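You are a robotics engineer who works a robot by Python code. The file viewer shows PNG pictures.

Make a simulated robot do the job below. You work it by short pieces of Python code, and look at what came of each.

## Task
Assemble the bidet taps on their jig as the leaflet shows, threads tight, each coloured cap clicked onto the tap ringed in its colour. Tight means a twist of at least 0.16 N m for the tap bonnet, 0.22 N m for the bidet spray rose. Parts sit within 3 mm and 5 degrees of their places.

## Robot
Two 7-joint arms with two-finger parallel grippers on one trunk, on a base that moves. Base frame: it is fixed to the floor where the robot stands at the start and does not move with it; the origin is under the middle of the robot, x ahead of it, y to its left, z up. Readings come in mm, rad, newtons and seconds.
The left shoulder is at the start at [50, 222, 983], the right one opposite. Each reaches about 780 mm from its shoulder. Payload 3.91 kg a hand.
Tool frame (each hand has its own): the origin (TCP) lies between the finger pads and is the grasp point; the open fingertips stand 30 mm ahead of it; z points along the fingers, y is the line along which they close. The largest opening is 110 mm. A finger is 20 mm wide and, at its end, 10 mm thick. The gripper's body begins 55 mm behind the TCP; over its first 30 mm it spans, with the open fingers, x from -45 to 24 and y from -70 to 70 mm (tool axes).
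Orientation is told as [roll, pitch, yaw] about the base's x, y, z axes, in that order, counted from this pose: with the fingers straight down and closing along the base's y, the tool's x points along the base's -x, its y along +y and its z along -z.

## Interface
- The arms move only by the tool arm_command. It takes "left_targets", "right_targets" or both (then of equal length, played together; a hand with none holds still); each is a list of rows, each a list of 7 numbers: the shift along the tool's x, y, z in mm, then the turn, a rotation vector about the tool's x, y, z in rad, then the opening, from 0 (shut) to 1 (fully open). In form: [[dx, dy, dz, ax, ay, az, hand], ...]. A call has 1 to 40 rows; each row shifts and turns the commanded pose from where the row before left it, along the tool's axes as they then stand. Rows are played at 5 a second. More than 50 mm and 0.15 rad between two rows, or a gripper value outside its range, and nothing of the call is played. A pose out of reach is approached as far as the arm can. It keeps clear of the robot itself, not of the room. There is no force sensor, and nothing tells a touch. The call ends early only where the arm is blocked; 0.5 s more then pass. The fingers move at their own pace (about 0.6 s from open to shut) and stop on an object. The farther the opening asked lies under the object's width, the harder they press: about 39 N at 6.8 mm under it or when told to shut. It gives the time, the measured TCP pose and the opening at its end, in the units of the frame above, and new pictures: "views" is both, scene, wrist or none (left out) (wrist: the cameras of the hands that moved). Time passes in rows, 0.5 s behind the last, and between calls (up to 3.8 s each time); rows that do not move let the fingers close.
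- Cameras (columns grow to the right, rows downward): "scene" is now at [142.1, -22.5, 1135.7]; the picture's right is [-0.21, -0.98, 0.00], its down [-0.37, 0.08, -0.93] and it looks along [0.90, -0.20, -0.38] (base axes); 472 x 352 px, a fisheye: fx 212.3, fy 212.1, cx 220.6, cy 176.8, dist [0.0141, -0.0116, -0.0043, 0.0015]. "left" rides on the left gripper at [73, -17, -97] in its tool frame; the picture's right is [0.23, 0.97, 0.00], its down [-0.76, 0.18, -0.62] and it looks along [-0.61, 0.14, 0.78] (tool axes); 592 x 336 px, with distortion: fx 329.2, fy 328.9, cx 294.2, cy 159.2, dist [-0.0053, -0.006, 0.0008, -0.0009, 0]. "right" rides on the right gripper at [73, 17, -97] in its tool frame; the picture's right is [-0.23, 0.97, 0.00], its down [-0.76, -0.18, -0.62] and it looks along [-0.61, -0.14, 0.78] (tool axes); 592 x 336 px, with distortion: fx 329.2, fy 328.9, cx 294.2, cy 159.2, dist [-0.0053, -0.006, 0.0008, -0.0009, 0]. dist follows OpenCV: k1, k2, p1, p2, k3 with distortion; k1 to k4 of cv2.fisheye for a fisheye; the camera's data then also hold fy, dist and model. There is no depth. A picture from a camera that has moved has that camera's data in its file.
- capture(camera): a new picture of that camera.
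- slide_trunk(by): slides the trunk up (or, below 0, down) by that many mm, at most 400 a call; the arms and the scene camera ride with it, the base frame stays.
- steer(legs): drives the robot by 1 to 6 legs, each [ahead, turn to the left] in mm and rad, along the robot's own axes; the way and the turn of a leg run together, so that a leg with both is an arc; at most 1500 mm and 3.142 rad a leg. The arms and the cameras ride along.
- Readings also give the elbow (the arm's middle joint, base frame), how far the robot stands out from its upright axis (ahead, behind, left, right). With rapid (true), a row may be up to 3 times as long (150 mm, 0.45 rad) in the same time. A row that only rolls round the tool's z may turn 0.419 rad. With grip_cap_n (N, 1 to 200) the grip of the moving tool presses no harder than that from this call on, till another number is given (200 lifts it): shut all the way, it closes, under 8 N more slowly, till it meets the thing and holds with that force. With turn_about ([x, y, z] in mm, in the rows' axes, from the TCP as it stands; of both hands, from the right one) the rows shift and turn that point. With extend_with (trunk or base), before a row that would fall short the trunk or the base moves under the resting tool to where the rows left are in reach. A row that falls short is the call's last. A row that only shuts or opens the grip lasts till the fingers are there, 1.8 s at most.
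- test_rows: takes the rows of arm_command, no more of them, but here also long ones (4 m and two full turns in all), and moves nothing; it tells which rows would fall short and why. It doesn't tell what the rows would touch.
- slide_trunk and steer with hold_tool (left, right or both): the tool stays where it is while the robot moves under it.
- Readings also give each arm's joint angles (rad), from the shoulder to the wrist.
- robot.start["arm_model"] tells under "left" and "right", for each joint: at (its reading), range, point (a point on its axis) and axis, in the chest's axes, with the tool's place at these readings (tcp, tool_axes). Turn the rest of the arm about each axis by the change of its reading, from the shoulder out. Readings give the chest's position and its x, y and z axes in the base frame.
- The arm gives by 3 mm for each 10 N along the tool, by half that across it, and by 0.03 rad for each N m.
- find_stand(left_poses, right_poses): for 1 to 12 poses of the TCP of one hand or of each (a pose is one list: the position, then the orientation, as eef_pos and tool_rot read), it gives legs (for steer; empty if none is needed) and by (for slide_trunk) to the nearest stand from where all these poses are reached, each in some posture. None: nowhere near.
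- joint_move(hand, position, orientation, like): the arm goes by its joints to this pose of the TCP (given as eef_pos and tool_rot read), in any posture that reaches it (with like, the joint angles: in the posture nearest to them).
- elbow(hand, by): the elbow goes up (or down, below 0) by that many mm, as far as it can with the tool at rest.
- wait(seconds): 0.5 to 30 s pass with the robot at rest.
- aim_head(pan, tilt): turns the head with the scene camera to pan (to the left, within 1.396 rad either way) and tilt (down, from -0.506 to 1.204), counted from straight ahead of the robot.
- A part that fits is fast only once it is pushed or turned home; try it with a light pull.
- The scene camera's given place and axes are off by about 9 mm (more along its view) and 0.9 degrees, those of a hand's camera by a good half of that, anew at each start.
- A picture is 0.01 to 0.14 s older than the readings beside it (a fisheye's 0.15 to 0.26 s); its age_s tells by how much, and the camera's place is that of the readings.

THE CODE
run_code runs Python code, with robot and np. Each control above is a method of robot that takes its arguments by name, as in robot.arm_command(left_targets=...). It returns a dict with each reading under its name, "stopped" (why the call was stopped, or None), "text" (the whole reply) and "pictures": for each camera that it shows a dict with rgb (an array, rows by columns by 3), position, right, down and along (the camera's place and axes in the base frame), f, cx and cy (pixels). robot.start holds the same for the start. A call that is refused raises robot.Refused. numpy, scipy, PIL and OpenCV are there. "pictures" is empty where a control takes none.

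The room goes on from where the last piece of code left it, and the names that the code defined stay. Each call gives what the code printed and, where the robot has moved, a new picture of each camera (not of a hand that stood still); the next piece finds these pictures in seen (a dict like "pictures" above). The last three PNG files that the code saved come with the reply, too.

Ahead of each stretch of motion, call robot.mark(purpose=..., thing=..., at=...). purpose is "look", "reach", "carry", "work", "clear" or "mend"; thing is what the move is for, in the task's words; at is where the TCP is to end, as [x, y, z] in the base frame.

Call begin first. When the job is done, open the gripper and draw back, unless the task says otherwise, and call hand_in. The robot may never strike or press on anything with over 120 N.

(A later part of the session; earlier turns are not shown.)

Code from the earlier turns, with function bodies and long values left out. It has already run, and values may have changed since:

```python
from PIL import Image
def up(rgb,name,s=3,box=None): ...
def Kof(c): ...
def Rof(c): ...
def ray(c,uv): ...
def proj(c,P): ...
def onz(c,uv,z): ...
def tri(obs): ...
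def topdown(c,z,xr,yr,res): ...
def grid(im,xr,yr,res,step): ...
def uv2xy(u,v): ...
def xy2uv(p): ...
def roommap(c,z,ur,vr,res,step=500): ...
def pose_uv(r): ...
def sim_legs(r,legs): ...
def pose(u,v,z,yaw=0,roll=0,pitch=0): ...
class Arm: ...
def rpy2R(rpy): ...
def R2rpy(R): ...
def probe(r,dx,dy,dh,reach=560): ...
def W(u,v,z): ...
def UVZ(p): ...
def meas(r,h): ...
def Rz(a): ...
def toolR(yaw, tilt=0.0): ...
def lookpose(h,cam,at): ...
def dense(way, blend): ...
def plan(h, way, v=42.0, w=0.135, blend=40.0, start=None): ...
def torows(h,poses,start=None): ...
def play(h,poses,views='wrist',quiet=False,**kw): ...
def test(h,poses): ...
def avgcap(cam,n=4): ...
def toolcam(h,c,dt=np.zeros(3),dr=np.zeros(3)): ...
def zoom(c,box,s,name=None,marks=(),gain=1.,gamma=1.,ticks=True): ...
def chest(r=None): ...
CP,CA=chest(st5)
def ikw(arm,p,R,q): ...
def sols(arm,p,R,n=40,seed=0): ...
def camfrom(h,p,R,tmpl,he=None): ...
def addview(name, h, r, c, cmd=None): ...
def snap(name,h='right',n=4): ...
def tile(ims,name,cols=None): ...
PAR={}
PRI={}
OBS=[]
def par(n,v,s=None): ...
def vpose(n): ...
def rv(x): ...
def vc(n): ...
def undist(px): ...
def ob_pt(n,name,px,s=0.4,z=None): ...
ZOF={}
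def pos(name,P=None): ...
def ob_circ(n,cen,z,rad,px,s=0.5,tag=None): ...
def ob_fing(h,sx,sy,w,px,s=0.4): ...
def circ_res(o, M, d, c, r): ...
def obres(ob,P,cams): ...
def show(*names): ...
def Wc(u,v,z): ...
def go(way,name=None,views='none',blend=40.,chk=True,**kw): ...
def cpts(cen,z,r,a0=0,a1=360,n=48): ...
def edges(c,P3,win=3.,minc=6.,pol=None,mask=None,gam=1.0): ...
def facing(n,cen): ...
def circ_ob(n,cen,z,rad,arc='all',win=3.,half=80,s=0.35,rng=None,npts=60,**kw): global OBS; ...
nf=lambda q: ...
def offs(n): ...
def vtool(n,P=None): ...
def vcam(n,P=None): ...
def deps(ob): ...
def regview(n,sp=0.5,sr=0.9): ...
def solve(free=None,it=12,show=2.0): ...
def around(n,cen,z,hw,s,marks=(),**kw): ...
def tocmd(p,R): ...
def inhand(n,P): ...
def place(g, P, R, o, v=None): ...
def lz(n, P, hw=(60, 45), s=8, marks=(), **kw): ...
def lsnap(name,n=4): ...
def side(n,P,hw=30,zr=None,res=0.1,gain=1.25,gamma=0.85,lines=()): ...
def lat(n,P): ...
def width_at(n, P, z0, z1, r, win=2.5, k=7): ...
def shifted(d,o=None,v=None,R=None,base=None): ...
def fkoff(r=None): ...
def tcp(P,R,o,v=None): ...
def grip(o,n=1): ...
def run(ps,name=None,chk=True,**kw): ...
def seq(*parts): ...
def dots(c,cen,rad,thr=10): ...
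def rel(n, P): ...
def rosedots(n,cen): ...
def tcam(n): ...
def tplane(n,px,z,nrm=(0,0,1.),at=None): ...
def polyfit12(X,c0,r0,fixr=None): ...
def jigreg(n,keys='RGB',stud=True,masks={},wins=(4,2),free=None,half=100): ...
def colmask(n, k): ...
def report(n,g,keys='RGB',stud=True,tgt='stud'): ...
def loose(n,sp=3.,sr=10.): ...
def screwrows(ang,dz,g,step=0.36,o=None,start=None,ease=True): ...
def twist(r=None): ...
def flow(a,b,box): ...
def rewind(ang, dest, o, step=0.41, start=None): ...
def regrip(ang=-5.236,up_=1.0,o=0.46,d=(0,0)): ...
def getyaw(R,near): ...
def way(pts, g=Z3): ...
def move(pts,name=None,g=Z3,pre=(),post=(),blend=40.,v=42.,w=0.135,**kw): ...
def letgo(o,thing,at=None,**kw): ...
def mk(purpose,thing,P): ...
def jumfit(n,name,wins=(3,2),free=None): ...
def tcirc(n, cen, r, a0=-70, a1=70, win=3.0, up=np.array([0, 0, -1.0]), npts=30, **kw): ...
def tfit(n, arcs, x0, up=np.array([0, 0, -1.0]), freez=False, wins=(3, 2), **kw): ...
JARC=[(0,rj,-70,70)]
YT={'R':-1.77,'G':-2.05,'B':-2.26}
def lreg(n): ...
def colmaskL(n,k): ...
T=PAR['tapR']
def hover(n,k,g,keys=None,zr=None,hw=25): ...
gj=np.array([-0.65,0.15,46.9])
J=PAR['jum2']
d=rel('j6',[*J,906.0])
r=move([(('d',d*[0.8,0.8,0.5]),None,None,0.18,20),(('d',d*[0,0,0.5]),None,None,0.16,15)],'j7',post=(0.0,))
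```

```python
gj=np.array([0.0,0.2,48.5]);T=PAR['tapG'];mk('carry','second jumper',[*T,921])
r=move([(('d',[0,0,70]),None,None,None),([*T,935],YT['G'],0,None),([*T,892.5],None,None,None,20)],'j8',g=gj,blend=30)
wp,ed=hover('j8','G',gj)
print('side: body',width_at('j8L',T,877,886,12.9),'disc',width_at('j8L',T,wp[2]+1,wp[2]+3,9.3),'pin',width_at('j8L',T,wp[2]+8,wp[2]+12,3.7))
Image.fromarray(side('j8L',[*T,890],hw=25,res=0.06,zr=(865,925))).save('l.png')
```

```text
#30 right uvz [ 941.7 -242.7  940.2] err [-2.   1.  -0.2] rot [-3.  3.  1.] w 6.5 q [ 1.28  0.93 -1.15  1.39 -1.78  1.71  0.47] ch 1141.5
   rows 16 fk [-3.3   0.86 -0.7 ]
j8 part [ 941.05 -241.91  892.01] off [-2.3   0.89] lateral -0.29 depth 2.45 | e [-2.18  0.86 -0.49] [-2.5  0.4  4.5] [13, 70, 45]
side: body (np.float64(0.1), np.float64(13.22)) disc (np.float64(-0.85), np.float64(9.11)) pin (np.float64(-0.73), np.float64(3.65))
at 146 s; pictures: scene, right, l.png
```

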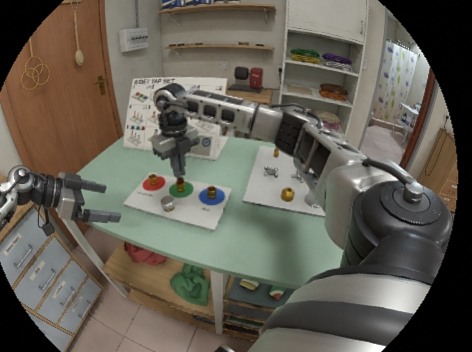

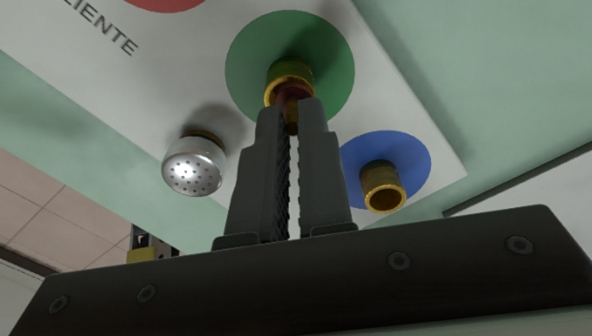

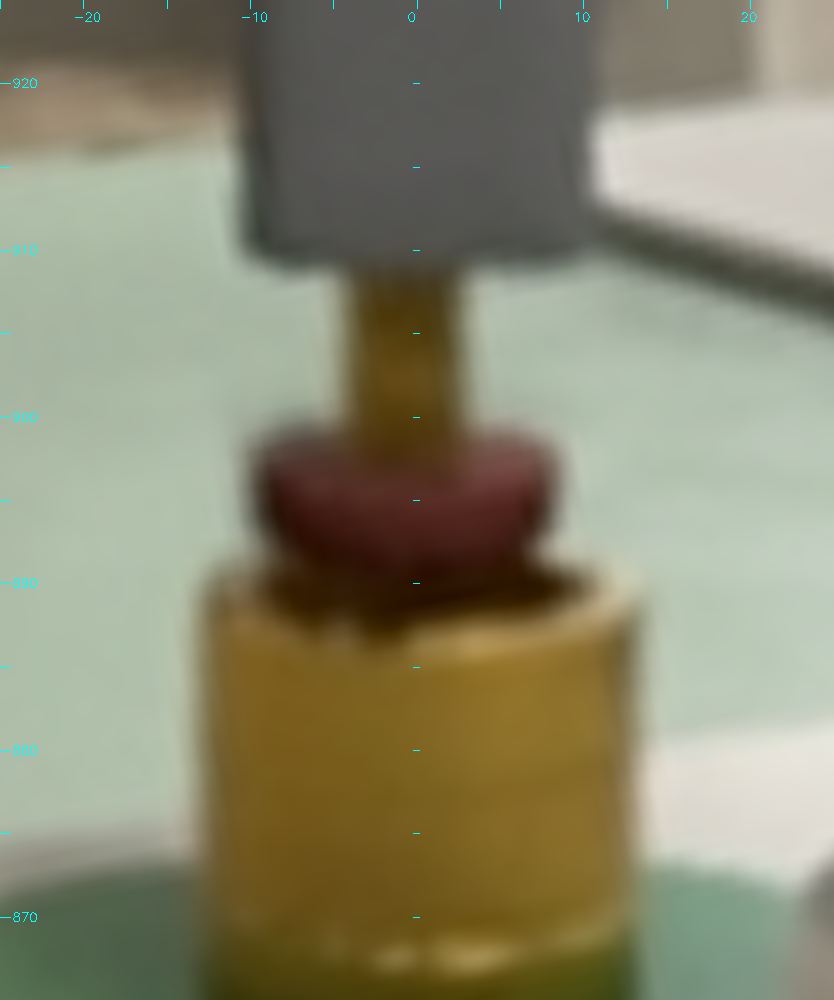

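```python
def corr(n,k,latv,dep,dz):
    rt=lat(n+'L',PAR['tap'+k]);d=-latv*rt-dep*np.array([-rt[1],rt[0]]);return ('d',[d[0],d[1],dz])
gj=np.array([0.5,0.3,47.7])
r=move([(corr('j8','G',-0.85,2.5,-1.2),None,None,None,3)],'j9')
wp,ed=hover('j9','G',gj)
print('side: body',width_at('j9L',T,877,886,12.9),'disc',width_at('j9L',T,wp[2]+1,wp[2]+3,9.3),'pin',width_at('j9L',T,wp[2]+8,wp[2]+12,3.7))
```

```text
#31 right uvz [ 944.7 -243.7  939.4] err [-1.7  0.3  0.2] rot [-3.  5.  1.] w 6.5 q [ 1.27  0.92 -1.16  1.4  -1.78  1.71  0.48] ch 1141.5
   rows 1 fk [-3.18 -0.21 -0.54]
j9 part [ 942.52 -243.14  892.12] off [-0.82 -0.33] lateral -0.68 depth 0.57 | e [-2.96  0.5   0.02] [-2.6  1.8  4.5] [12, 70, 48]
side: body (np.float64(0.06), np.float64(13.22)) disc (np.float64(-0.77), np.float64(9.29)) pin (np.float64(-0.65), np.float64(3.65))
at 146 s; pictures: scene
```

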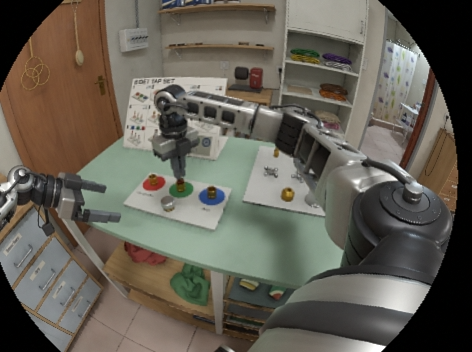

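```python
r=move([(corr('j9','G',-0.45,0.35,-1.2),None,None,None,2),(('d',[0,0,-17.6]),None,None,None,6)],'j10',blend=0.5)
wp,ed=hover('j10','G',gj)
Image.fromarray(side('j10L',[*T,890],hw=25,res=0.1,zr=(865,925))).save('l.png')
tile([zoom(vc(n),(250,70,340,160),6,gain=1.6) for n in ('j9','j10')],'r.png')
```

```text
#32 right uvz [ 944.8 -243.8  921.9] err [-2.1  0.   1.5] rot [-5.  3.  1.] w 6.5 q [ 1.24  0.92 -1.16  1.4  -1.79  1.67  0.48] ch 1141.5
   rows 4 fk [-3.07 -0.49  1.18]
j10 part [ 943.71 -243.31  874.82] off [ 0.37 -0.51] lateral -0.28 depth -0.56 | e [-2.25  0.01  1.53] [-4.   0.2  5.1] [18, 68, 48]
at 147 s; pictures: scene, right, l.png, r.png
```

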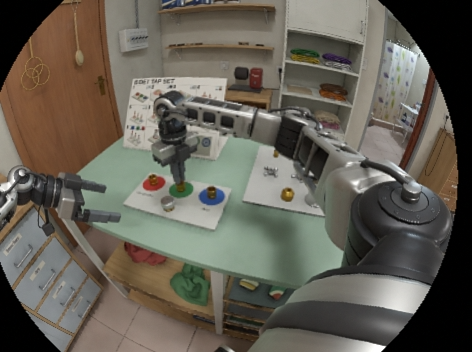

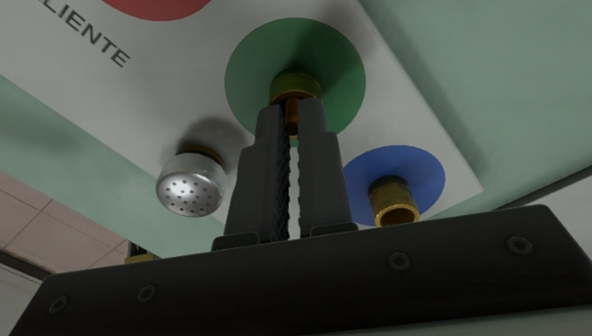

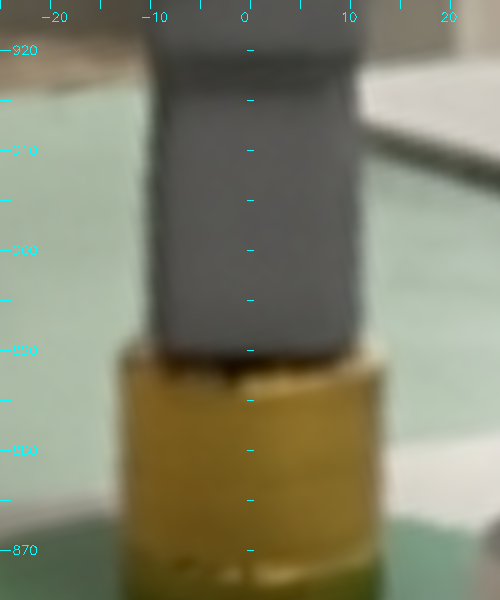

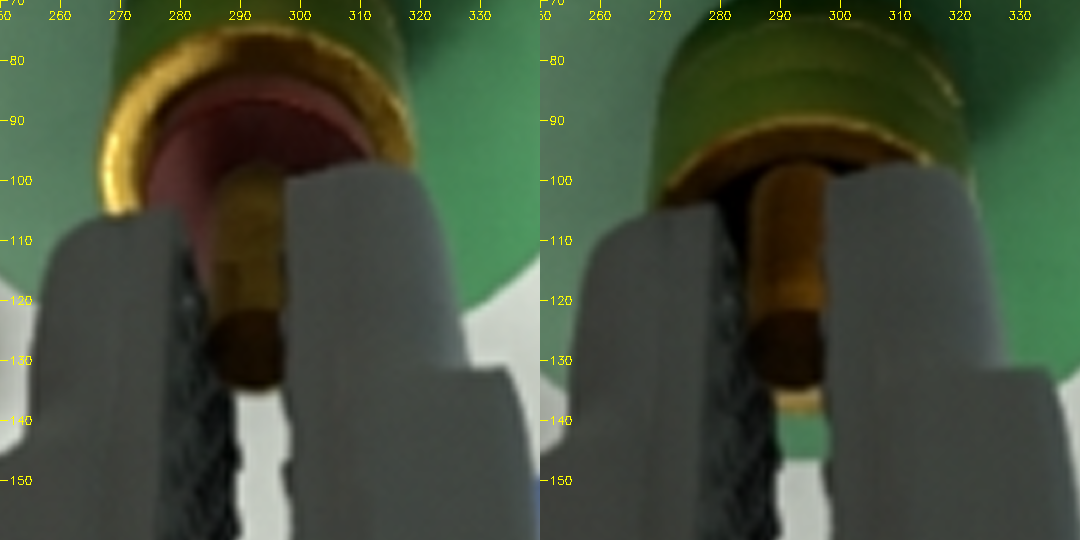

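```python
a=UVZ(onz(vc('L0'),(316,243.3),857.5));b=UVZ(onz(vc('R4'),(313,234.7),857.5));print(a,b)
par('jum1',(a[:2]+b[:2])/2,4.);par('jum1t',PAR['jum1']);ZOF['jum1t']='zjt';J=PAR['jum1']
OBS.append(dict(k='g',f=lambda P:P['jum1']-P['jum1t'],deps=['jum1','jum1t'],s=0.05))
SH=UVZ(CP+CA@np.array([50,-222.2,0]));print(SH)
def radial(P): return -np.arctan2(P[1]-SH[1],SH[0]-P[0])-np.pi,np.hypot(P[0]-SH[0],P[1]-SH[1])
print(radial(J));TIP=np.array([0,0,30.])
letgo(0.14,'second jumper');mk('reach','third jumper',[*J,906])
y=radial(J)[0]
r=move([(('d',[0,0,75]),None,None,None),([J[0]+15,J[1]-15,960],y,-0.2,0.24),([*J,903],None,None,None,25)],'j11',g=TIP,blend=35)
lsnap('j11L');Image.fromarray(side('j11L',[*PAR['tapG'],890],hw=25,res=0.1,zr=(865,915))).save('l.png')
if r: c=vc('j11');zoom(c,(100,0,500,260),4,'r.png',gain=1.3,marks=[proj(c,cpts(J,PAR['zjd'][0],PAR['rj'][0]))]);
```

```text
[739.513 427.243 857.5  ] [754.094 429.056 857.5  ]
[1250.297  118.47  1143.   ]
(np.float64(-3.6930141375081424), np.float64(591.1062281191072))
#34 right uvz [754.5 425.1 933.5] err [1.  0.4 1. ] rot [ 3.  3. -5.] w 25.7 q [ 1.42  2.13 -1.7   0.91 -1.44  1.24  0.47] ch 1139.9
   rows 22 fk [0.51 0.45 1.32]
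at 153 s; pictures: scene, right, l.png, r.png
```

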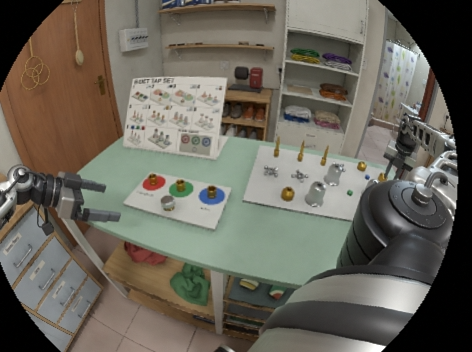

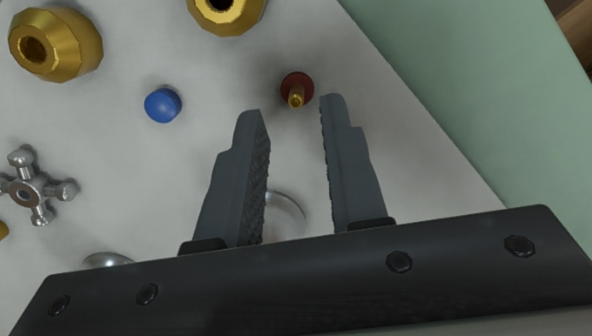

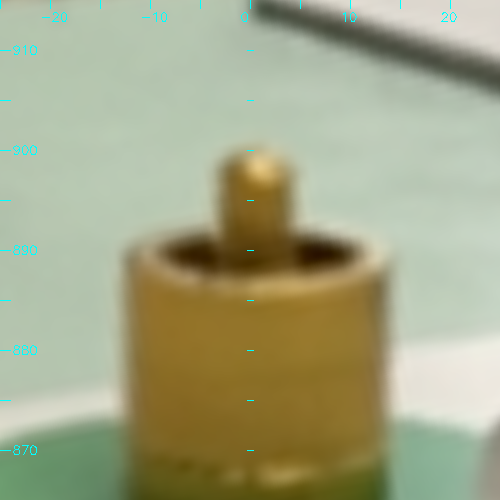

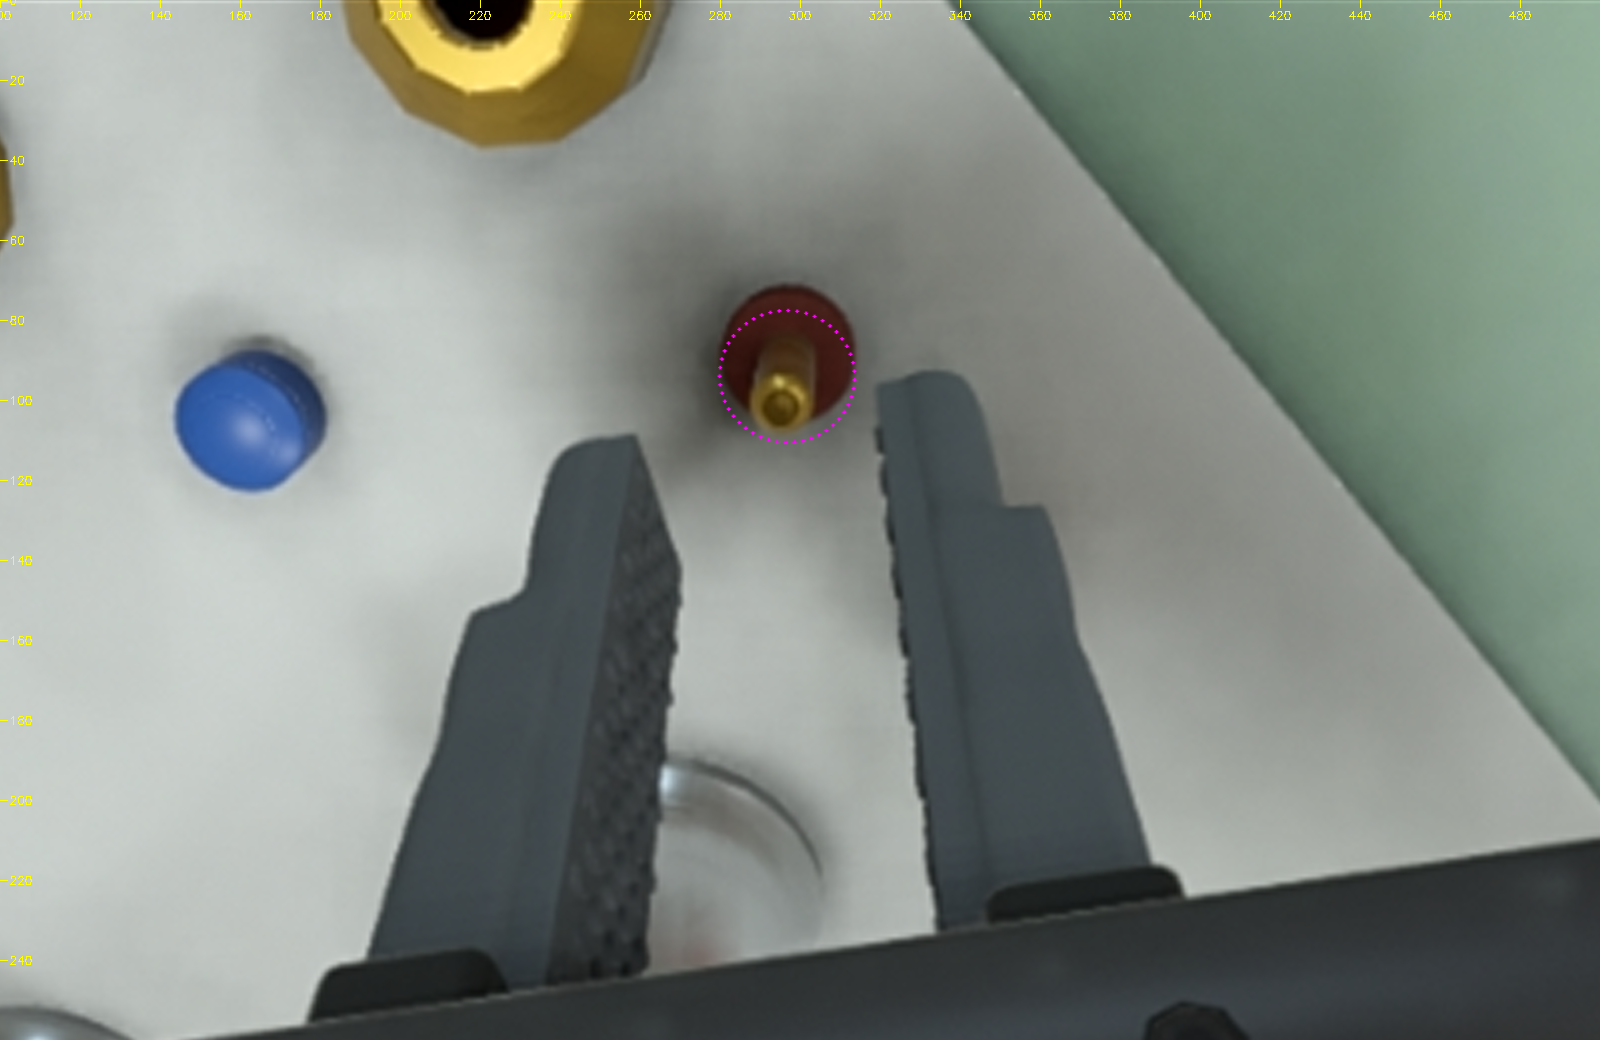

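```python
regview('j11',1.2,2.5);ob_pt('j11','jum1t',(295.2,101.7),.5);ob_pt('j11','bonB',(32,49.5),.8);ob_pt('j11','han1',(22.5,195),.8);ob_pt('j11','capB',(162.7,105),1.)
FR=['e_j11','jum1','jum1t','bonB','han1','capB','bonA','zcap'];solve(FR)
circ_ob('j11','bonB','zbon','rbh','all',3,s=0.6);circ_ob('j11','bonA','zbon','rbh','all',3,s=0.6)
e=jumfit('j11','jum1',free=FR);show(*FR);print(inhand('j11',pos('jum1t')))
def relg(n,P,g):
    p,R=vtool(n);return np.array(P,float)-UVZ(p+R@g)
J=PAR['jum1'];d=relg('j11',[*J,877.0],TIP);print(d)
r=move([(('d',d*[0.8,0.8,0.5]),None,None,0.18,20),(('d',d*[0,0,0.5]),None,None,0.16,15)],'j12',post=(0.0,))
def upin(n): return vtool(n)[1].T@np.array([0,0,1.])
up1=upin('j11');print(up1)
for z in (18,19,20,21): x=tfit('j12',JARC,TIP-z*up1,up1,wins=(4,2));print(z,x[:2])
zoom(vc('j12'),(220,40,370,160),7,'r.png',gain=1.5,marks=x[2]);
```

```text
e_j11 [ 1.14 -0.06  0.89  0.52  2.34 -2.36] +- [0.41 0.41 0.46 1.19 1.24 1.2 ]
jum1 [745.98 430.27] +- [0.41 0.38]
jum1t [745.98 430.27] +- [0.41 0.38]
bonB [639.1  355.99] +- [0.32 0.31]
han1 [670.34 250.38] +- [0.38 0.35]
capB [698.26 366.65] +- [0.59 0.67]
bonA [687.87 439.44] +- [0.37 0.39]
zcap [862.33] +- [0.7]
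[-1.562  0.573 50.21 ]
[ -1.863   1.81  -26.905]
#35 right uvz [750.9 426.  904.6] err [-1.1 -0.1 -1. ] rot [0. 2. 3.] w 6.7 q [ 1.49  2.1  -1.81  0.86 -1.42  1.18  0.46] ch 1139.9
   rows 4 fk [-0.33 -0.16 -0.46]
[ 0.201 -0.    -0.98 ]
18 (array([-3.974,  0.314, 47.56 ]), 0.032)
19 (array([-4.418,  0.209, 48.489]), 0.027)
20 (array([-4.866,  0.096, 49.418]), 0.03)
21 (array([-5.306, -0.004, 50.349]), 0.029)
at 155 s; pictures: scene, right, r.png
```

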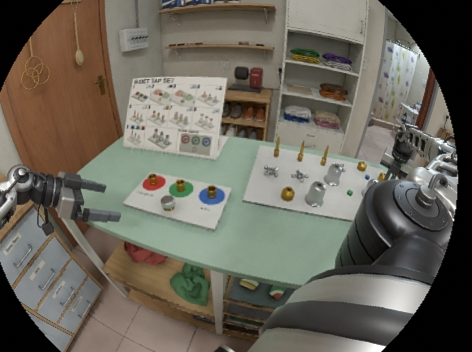

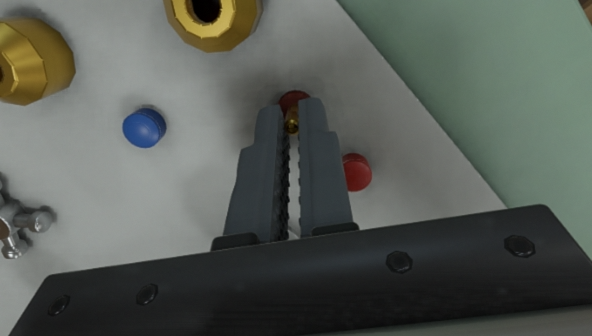

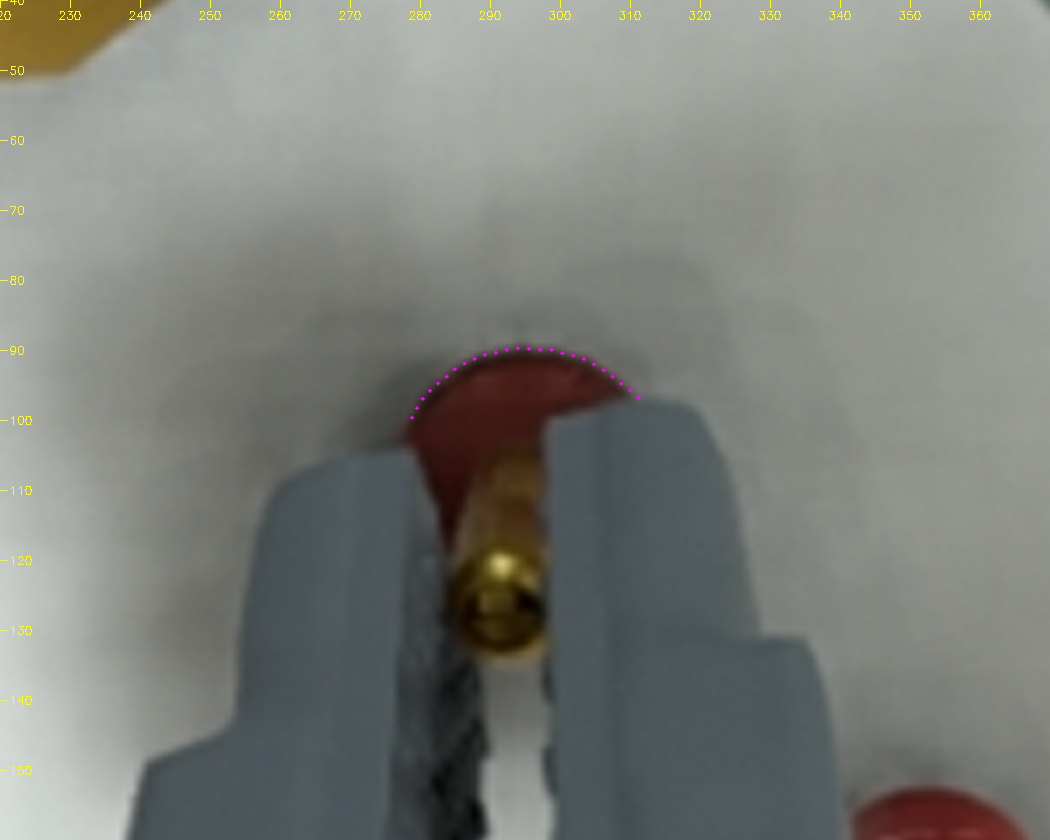

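```python
gj=np.array([-4.2,0.25,48.0]);T=PAR['tapB'];mk('carry','third jumper',[*T,922])
B=np.array([1.5,-0.4])
r=move([(('d',[0,0,85]),None,None,None),([*(T+B),945],YT['B'],None,None),([*(T+B),896],None,None,None,20)],'j13',g=gj,blend=30)
wp,ed=hover('j13','B',gj)
print('side: body',width_at('j13L',T,877,886,12.9),'disc',width_at('j13L',T,wp[2]+1,wp[2]+3,9.3),'pin',width_at('j13L',T,wp[2]+8,wp[2]+12,3.7))
Image.fromarray(side('j13L',[*T,890],hw=25,res=0.06,zr=(865,925))).save('l.png')
```

```text
#36 right uvz [ 947.8 -147.3  943.5] err [-1.3 -2.2  0.1] rot [-2. -0.  3.] w 6.7 q [ 1.14  1.36 -1.14  1.93 -1.79  1.48  0.82] ch 1143.2
   rows 20 fk [-2.56 -1.34 -0.92]
j13 part [ 943.45 -150.09  895.8 ] off [-0.04 -2.08] lateral -1.61 depth -1.32 | e [-1.51 -1.78 -0.19] [-2.1 -1.2  4.9] [34, 66]
side: body (np.float64(0.11), np.float64(13.18)) disc (np.float64(-1.91), np.float64(9.39)) pin (np.float64(-2.01), np.float64(3.67))
at 159 s; pictures: scene, right, l.png
```

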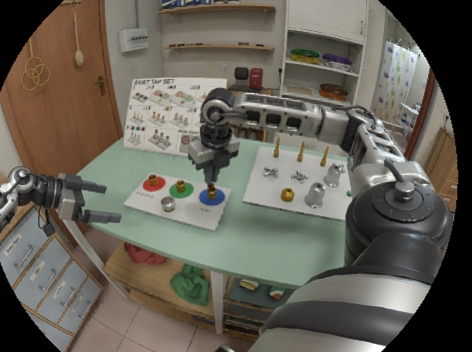

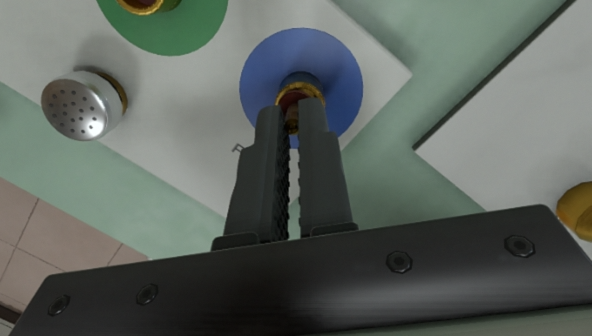

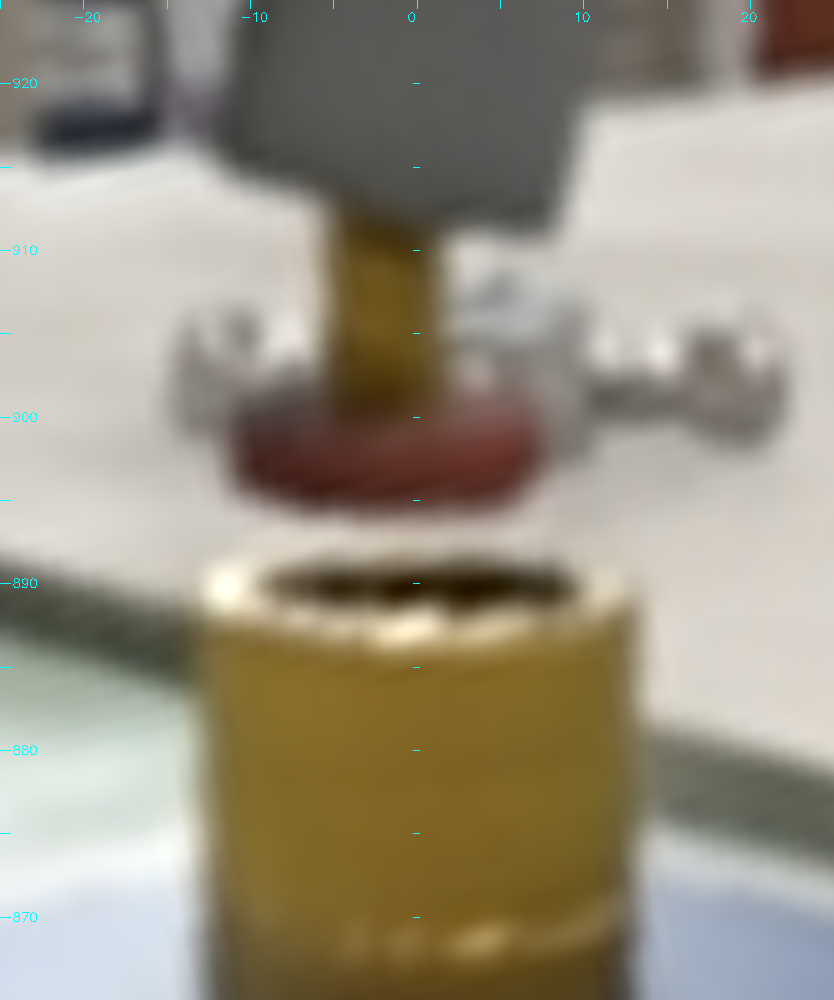

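```python
r=move([(corr('j13','B',-2.1,-1.35,-4.3),None,None,None,5)],'j14')
wp,ed=hover('j14','B',gj)
print('side: body',width_at('j14L',T,877,886,12.9),'disc',width_at('j14L',T,wp[2]+1,wp[2]+3,9.3),'pin',width_at('j14L',T,wp[2]+8,wp[2]+12,3.7))
```

```text
#37 right uvz [ 947.4 -143.9  940.5] err [-2.  -1.2  1.4] rot [-2. -0.  3.] w 6.7 q [ 1.13  1.38 -1.14  1.94 -1.8   1.46  0.82] ch 1143.2
   rows 2 fk [-2.82 -0.24 -0.37]
j14 part [ 944.14 -147.34  892.66] off [0.65 0.67] lateral 0.93 depth -0.06 | e [-1.16 -1.49  0.97] [-1.9 -1.2  4.7] [34, 67]
side: body (np.float64(0.08), np.float64(13.16)) disc (np.float64(0.97), np.float64(9.42)) pin (np.float64(0.84), np.float64(3.6))
at 160 s; pictures: scene, right
```

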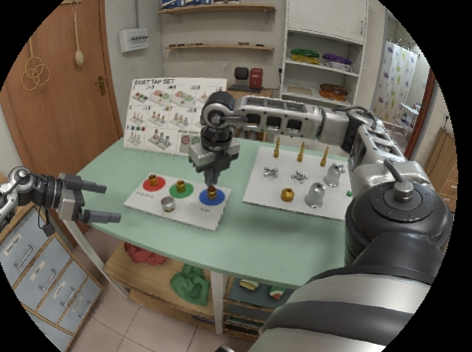

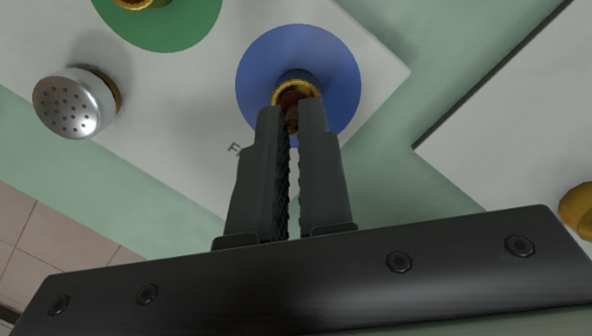

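```python
r=move([(corr('j14','B',0.85,-0.05,-1.5),None,None,None,2),(('d',[0,0,-17.0]),None,None,None,6)],'j15',blend=0.5)
wp,ed=hover('j15','B',gj)
Image.fromarray(side('j15L',[*T,890],hw=25,res=0.1,zr=(865,925))).save('l.png')
tile([zoom(vc(n),(250,70,340,160),6,gain=1.6) for n in ('j14','j15')],'r.png')
# spindle's shape from the pictures so far
tile([side('j6',[*PAR['sp1'],900],hw=15,res=0.1,zr=(850,945)),side('j7',[*PAR['sp1'],900],hw=15,res=0.1,zr=(850,945)),side('L5',[*PAR['sp3'],900],hw=15,res=0.1,zr=(850,945)),side('L0',[*PAR['sp1'],900],hw=15,res=0.1,zr=(850,945)),side('R0',[*PAR['sp3'],900],hw=15,res=0.1,zr=(850,945))],'a.png')
```

```text
#38 right uvz [ 946.6 -143.9  920.7] err [-2.2 -0.7  0.1] rot [-2. -0.  3.] w 6.7 q [ 1.1   1.37 -1.16  1.93 -1.82  1.42  0.82] ch 1143.2
   rows 4 fk [-3.02 -1.09  0.28]
j15 part [ 943.33 -147.79  875.27] off [-0.16  0.22] lateral 0.06 depth 0.27 | e [-1.37 -1.29  2.07] [-1.8 -1.1  4.4] [34, 67]
at 161 s; pictures: scene, right, l.png, r.png, a.png
```

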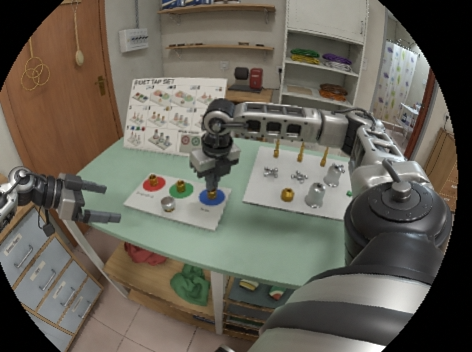

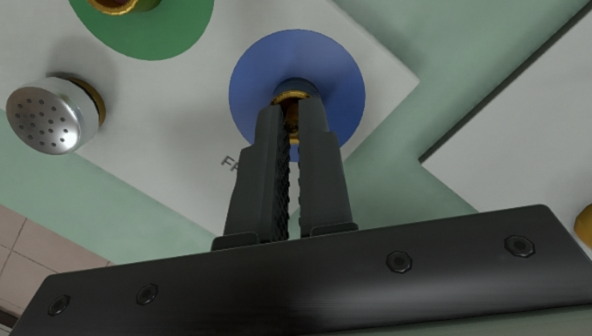

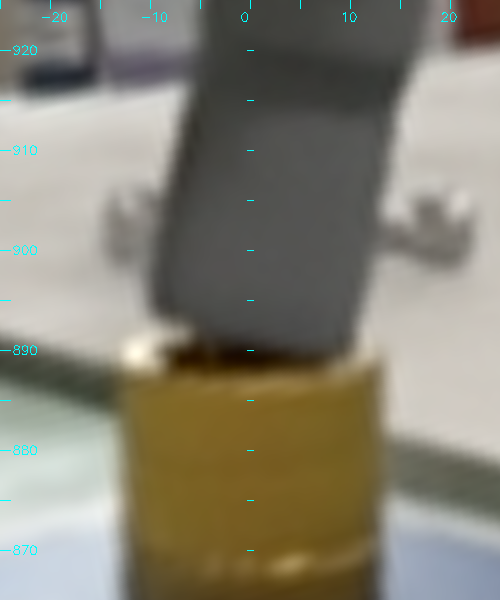

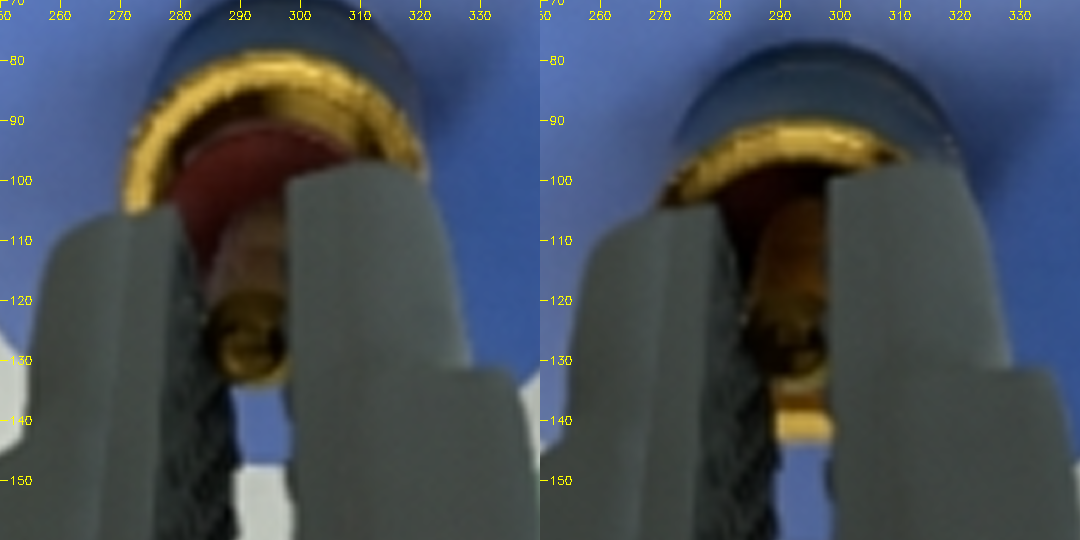

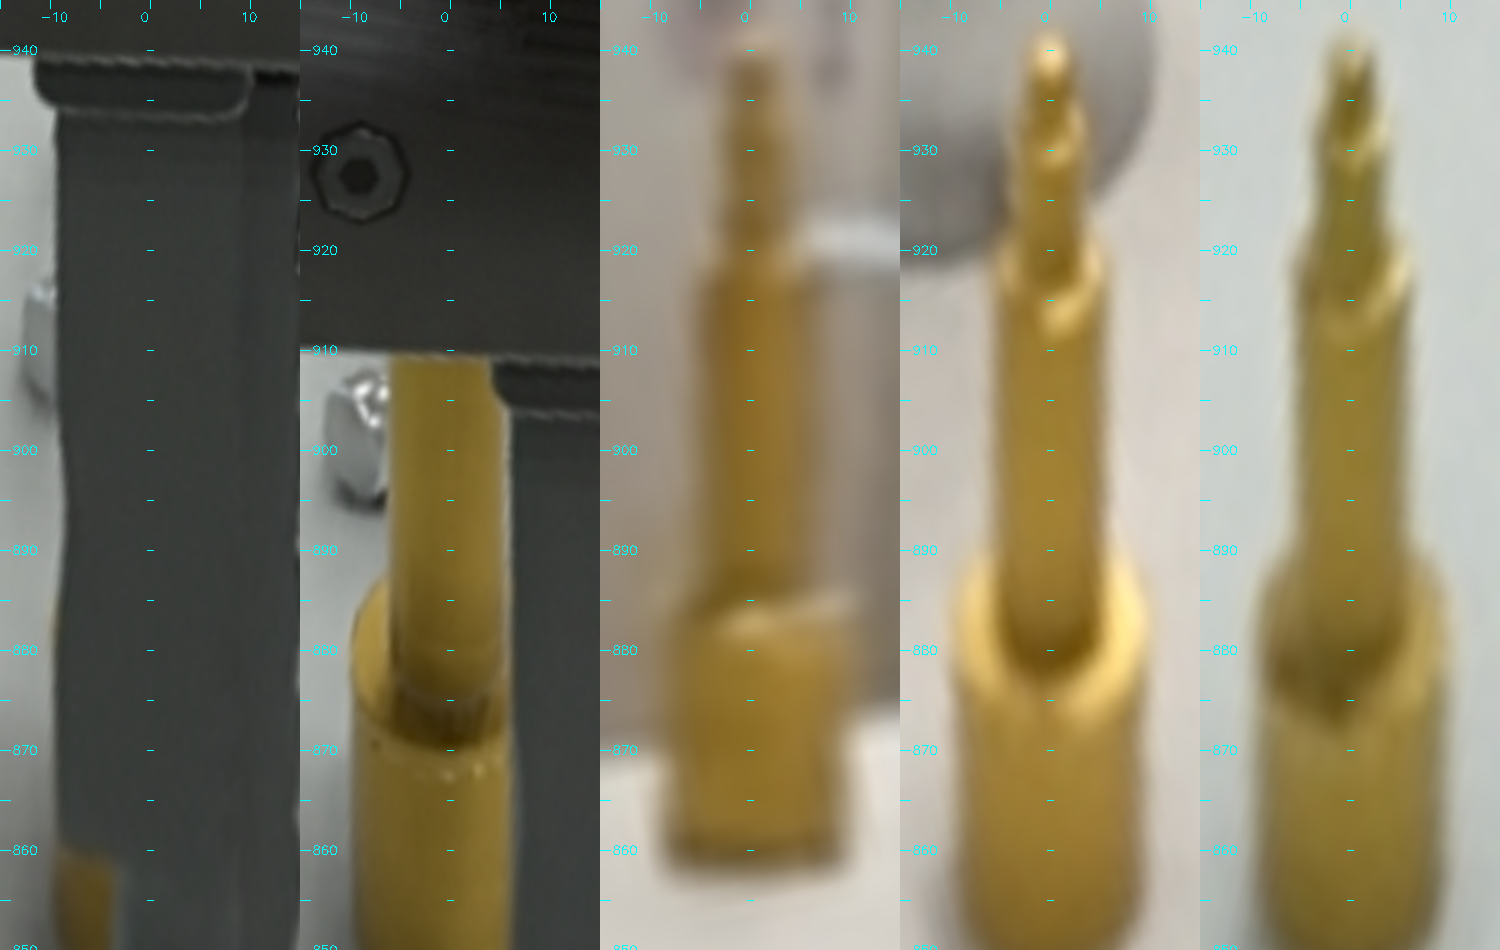

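```python
letgo(0.14,'third jumper');P=PAR['sp3'];y=radial(P)[0];print(P,radial(P));mk('reach','first spindle',[*P,922])
r=move([(('d',[0,0,80]),None,None,None),([*P,985],y,-0.17,0.3),([*P,908],None,None,None,25)],'s1',g=TIP,blend=35)
lsnap('s1L');Image.fromarray(side('s1L',[*PAR['tapB'],890],hw=25,res=0.1,zr=(865,915))).save('l.png')
par('rsb',9.4);par('zsb',883.)
if r: c=vc('s1');zoom(c,(200,20,400,220),5,'r.png',gain=1.3,marks=[proj(c,cpts(P,PAR['zmat'][0],9.4)),(proj(c,cpts(P,883,9.4)),(0,255,255)),(proj(c,cpts(P,939,2.6,n=12)),(0,255,0))]);
```

```text
[664.769   7.281] (np.float64(-2.9539313621190804), np.float64(595.991470740274))
#40 right uvz [668.3   8.  938.2] err [-2.2 -0.1  1.1] rot [2. 0. 5.] w 32.9 q [ 1.2   1.31 -1.06  0.76 -1.81  1.45  0.39] ch 1142.8
   rows 14 fk [-1.78  0.52  1.09]
at 165 s; pictures: scene, right, l.png, r.png
```

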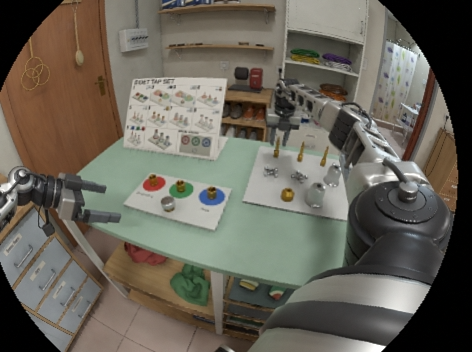

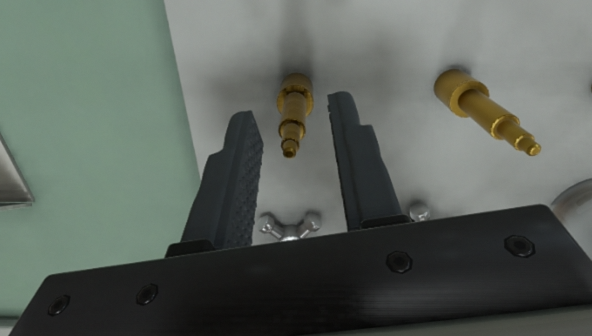

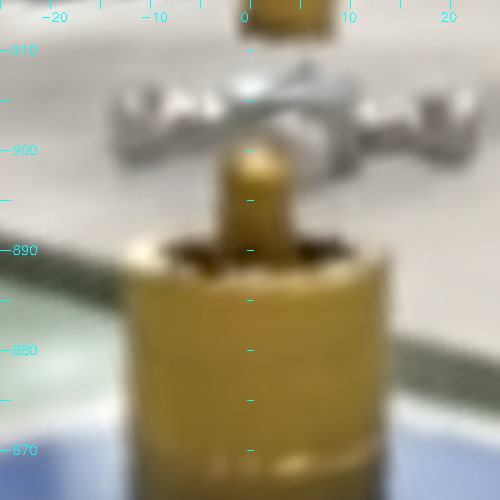

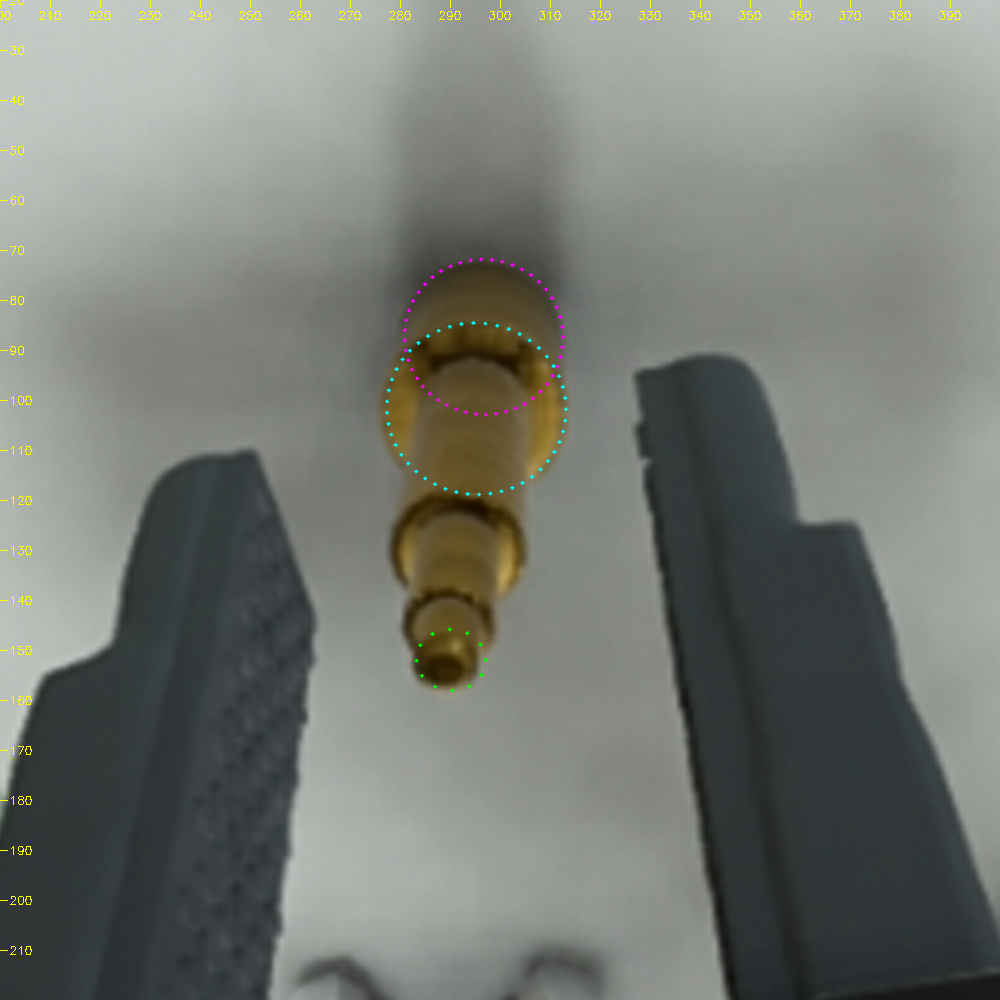

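```python
regview('s1',1.2,2.5);ob_pt('s1','sp3',(288.9,152.6),.5);ob_pt('s1','sp2',(534.5,150.3),.8)
def spfit(n,name,free,wins=(2.5,1.5)):
    for win in wins:
        e=[circ_ob(n,name,'zmat','rsb','near',win,half=70,pol=(.5,.3,-.8)),circ_ob(n,name,'zsb','rsb','far',win,rng=(85,120),npts=120),circ_ob(n,name,'zsb','rsb','far',win,rng=(240,275),npts=120)];solve(free,show=3)
    return e
PRI['zsb']=(np.array([883.]),np.array([1.]))
spfit('s1','sp2',['e_s1','sp3','sp2']);spfit('s1','sp3',['e_s1','sp3','sp2','rsb','zsb']);show('e_s1','sp3','sp2','rsb','zsb')
GS=np.array([-2.,0,30]);d=relg('s1',[*PAR['sp3'],893.0],GS);print(d)
r=move([(('d',d),None,None,0.2,12)],'s2',post=(0.0,),grip_cap_n=20)
up1=upin('s1');rsb=PAR['rsb'][0];SARC=[(0,rsb,-65,65)]
for z in (34,35.5,37): x=tfit('s2',SARC,GS-z*up1,up1,wins=(4,2),pol=(.5,.3,-.8));print(z,x[:2])
c=tcam('s2');b=tfit('s2',SARC,GS-35.5*up1,up1,wins=(4,2),pol=(.5,.3,-.8))[0]
zoom(vc('s2'),(220,40,370,200),6,'r.png',gain=1.5,marks=x[2]+[(proj(c,b+81.6*up1),(0,255,0))]);
```

```text
e_s1 [-0.8   0.16  0.55  0.51 -0.07  4.98] +- [0.31 0.23 0.5  1.13 1.19 1.31]
sp3 [664.86   6.76] +- [0.24 0.29]
sp2 [665.04  97.09] +- [0.13 0.13]
rsb [9.69] +- [0.07]
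zsb [882.53] +- [0.4]
[ -1.046  -0.771 -15.214]
#41 right uvz [666.5   7.7 921.7] err [-2.9  0.4 -0.1] rot [2. 0. 5.] w 11.6 q [ 1.17  1.29 -1.06  0.73 -1.8   1.41  0.38] ch 1142.8
   rows 3 fk [-2.13 -0.74  0.36]
Traceback (most recent call last):
  File "code71", line 12, in <module>
    for z in (34,35.5,37): x=tfit('s2',SARC,GS-z*up1,up1,wins=(4,2),pol=(.5,.3,-.8));print(z,x[:2])
                             ~~~~^^^^^^^^^^^^^^^^^^^^^^^^^^^^^^^^^^^^^^^^^^^^^^^^^^^
  File "code56", line 20, in tfit
    s=least_squares(f,np.zeros(3),loss='cauchy',f_scale=0.15);x=x+s.x[0]*e1+s.x[1]*e2+(s.x[2]*up if freez else 0)
  File "code56", line 19, in f
    return np.r_[np.concatenate(out),y[2]*0.01]
                 ~~~~~~~~~~~~~~^^^^^
ValueError: need at least one array to concatenate
at 167 s; pictures: scene, right
```

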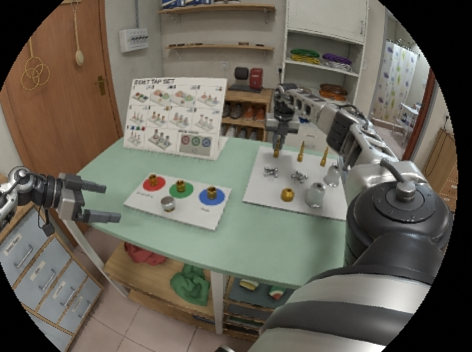

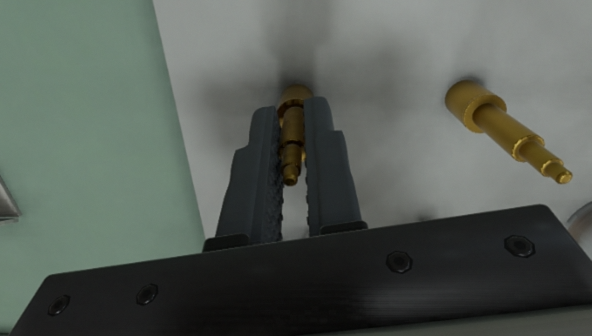

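```python
BR=dict(pol=(.5,.3,-.8),minc=2.5)
for z in (34,35.5,37): x=tfit('s2',SARC,GS-z*up1,up1,wins=(4,2),**BR);print(z,x[:2])
x=tfit('s2',SARC,GS-35.5*up1,up1,wins=(4,2),**BR);b=x[0];c=tcam('s2')
ob_pt('s2','sp2',(566,177.3),.8);solve(['e_s2']);print(PAR['e_s2'],inhand('s2',[*PAR['sp3'],PAR['zmat'][0]]))
zoom(vc('s2'),(220,60,370,200),7,'r.png',gain=1.7,marks=x[2]+[(proj(c,b+81.6*up1),(0,255,0))]);
```

```text
34 (array([-8.508, -0.054, 63.38 ]), 0.109)
35.5 (array([-9.164, -0.18 , 64.79 ]), 0.101)
37 (array([-9.815, -0.3  , 66.2  ]), 0.091)
[-0.689 -0.028 -0.568  0.344 -0.274  0.692] [-7.706  0.193 64.008]
at 167 s; pictures: r.png
```

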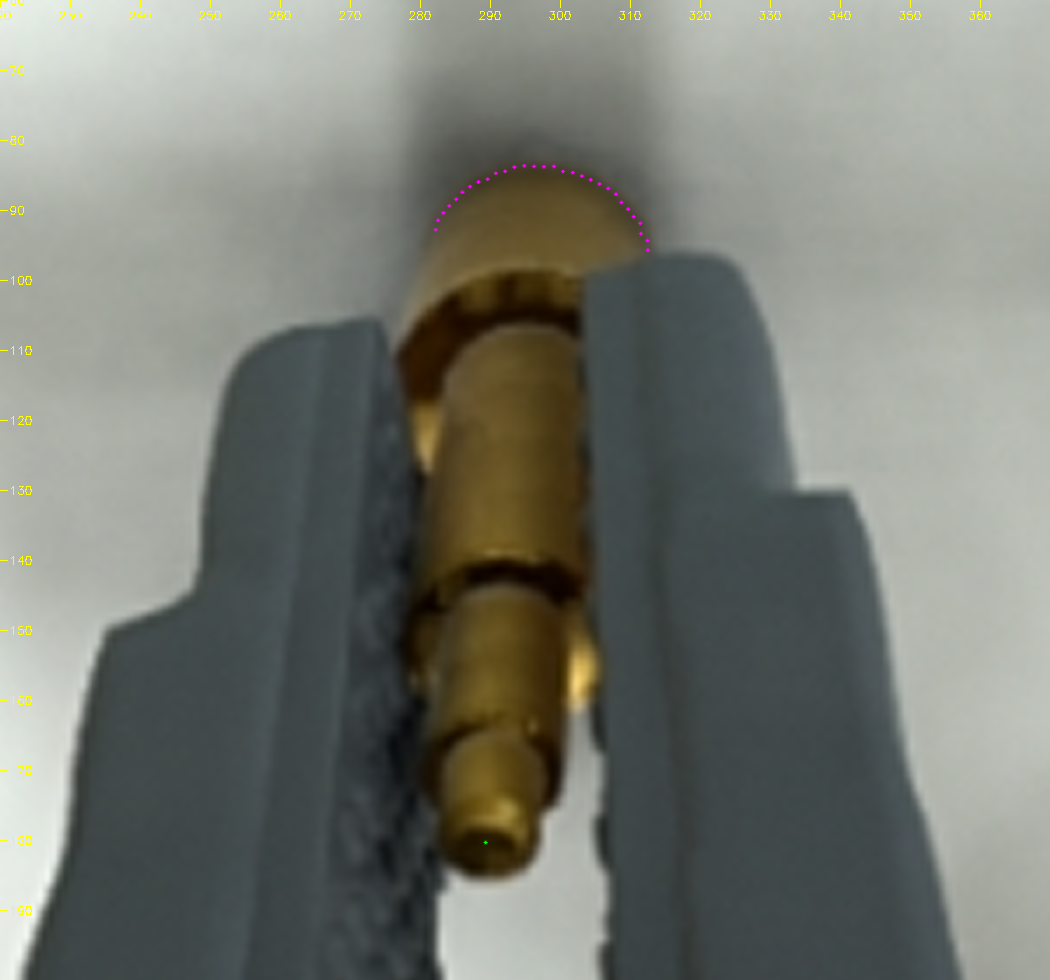

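```python
gs=np.array([-9.0,-0.15,64.5]);T=PAR['tapR'];mk('carry','first spindle',[*T,942])
B=np.array([1.3,0.3])
r=move([(('d',[0,0,60]),None,None,None),([850,-90,935],-2.4,None,None),([*(T+B),940],YT['R'],None,None),([*(T+B),905.5],None,None,None,20)],'s3',g=gs,blend=[25,100,25])
wp,ed=hover('s3','R',gs)
def sidesp(n,T,wp): print('side: body',width_at(n+'L',T,877,886,12.9),'pin',width_at(n+'L',T,893,896.5,3.7),'foot',width_at(n+'L',T,wp[2]+2,wp[2]+9,9.5),'shoulder',width_at(n+'L',T,wp[2]+14,wp[2]+22,9.5))
sidesp('s3',T,wp)
Image.fromarray(side('s3L',[*T,890],hw=25,res=0.08,zr=(870,955))).save('l.png')
x=tfit('s3',SARC,gs,up1,**BR);print(x[:2]);zoom(vc('s3'),(220,20,370,200),5,'r.png',gain=1.7,marks=x[2]);
```

```text
#42 right uvz [ 941.2 -337.4  970.1] err [-3.3 -1.4  0.2] rot [-2. -0. -0.] w 11.5 q [ 1.38  0.68 -1.13  1.08 -1.87  1.6   0.11] ch 1144.3
   rows 16 fk [-3.45 -2.83 -0.36]
s3 part [ 941.11 -338.86  905.15] off [-1.76 -1.27] lateral -1.60 depth 1.46 | e [-3.02 -1.66 -0.34] [-1.3 -1.2  2.9] [64, 44]
side: body (np.float64(0.08), np.float64(13.19)) pin (np.float64(0.79), np.float64(3.76)) foot (np.float64(-1.79), np.float64(9.42)) shoulder (np.float64(-0.3), np.float64(10.49))
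(array([-8.563, -0.305, 64.575]), 0.114)
at 171 s; pictures: scene, right, l.png, r.png
```

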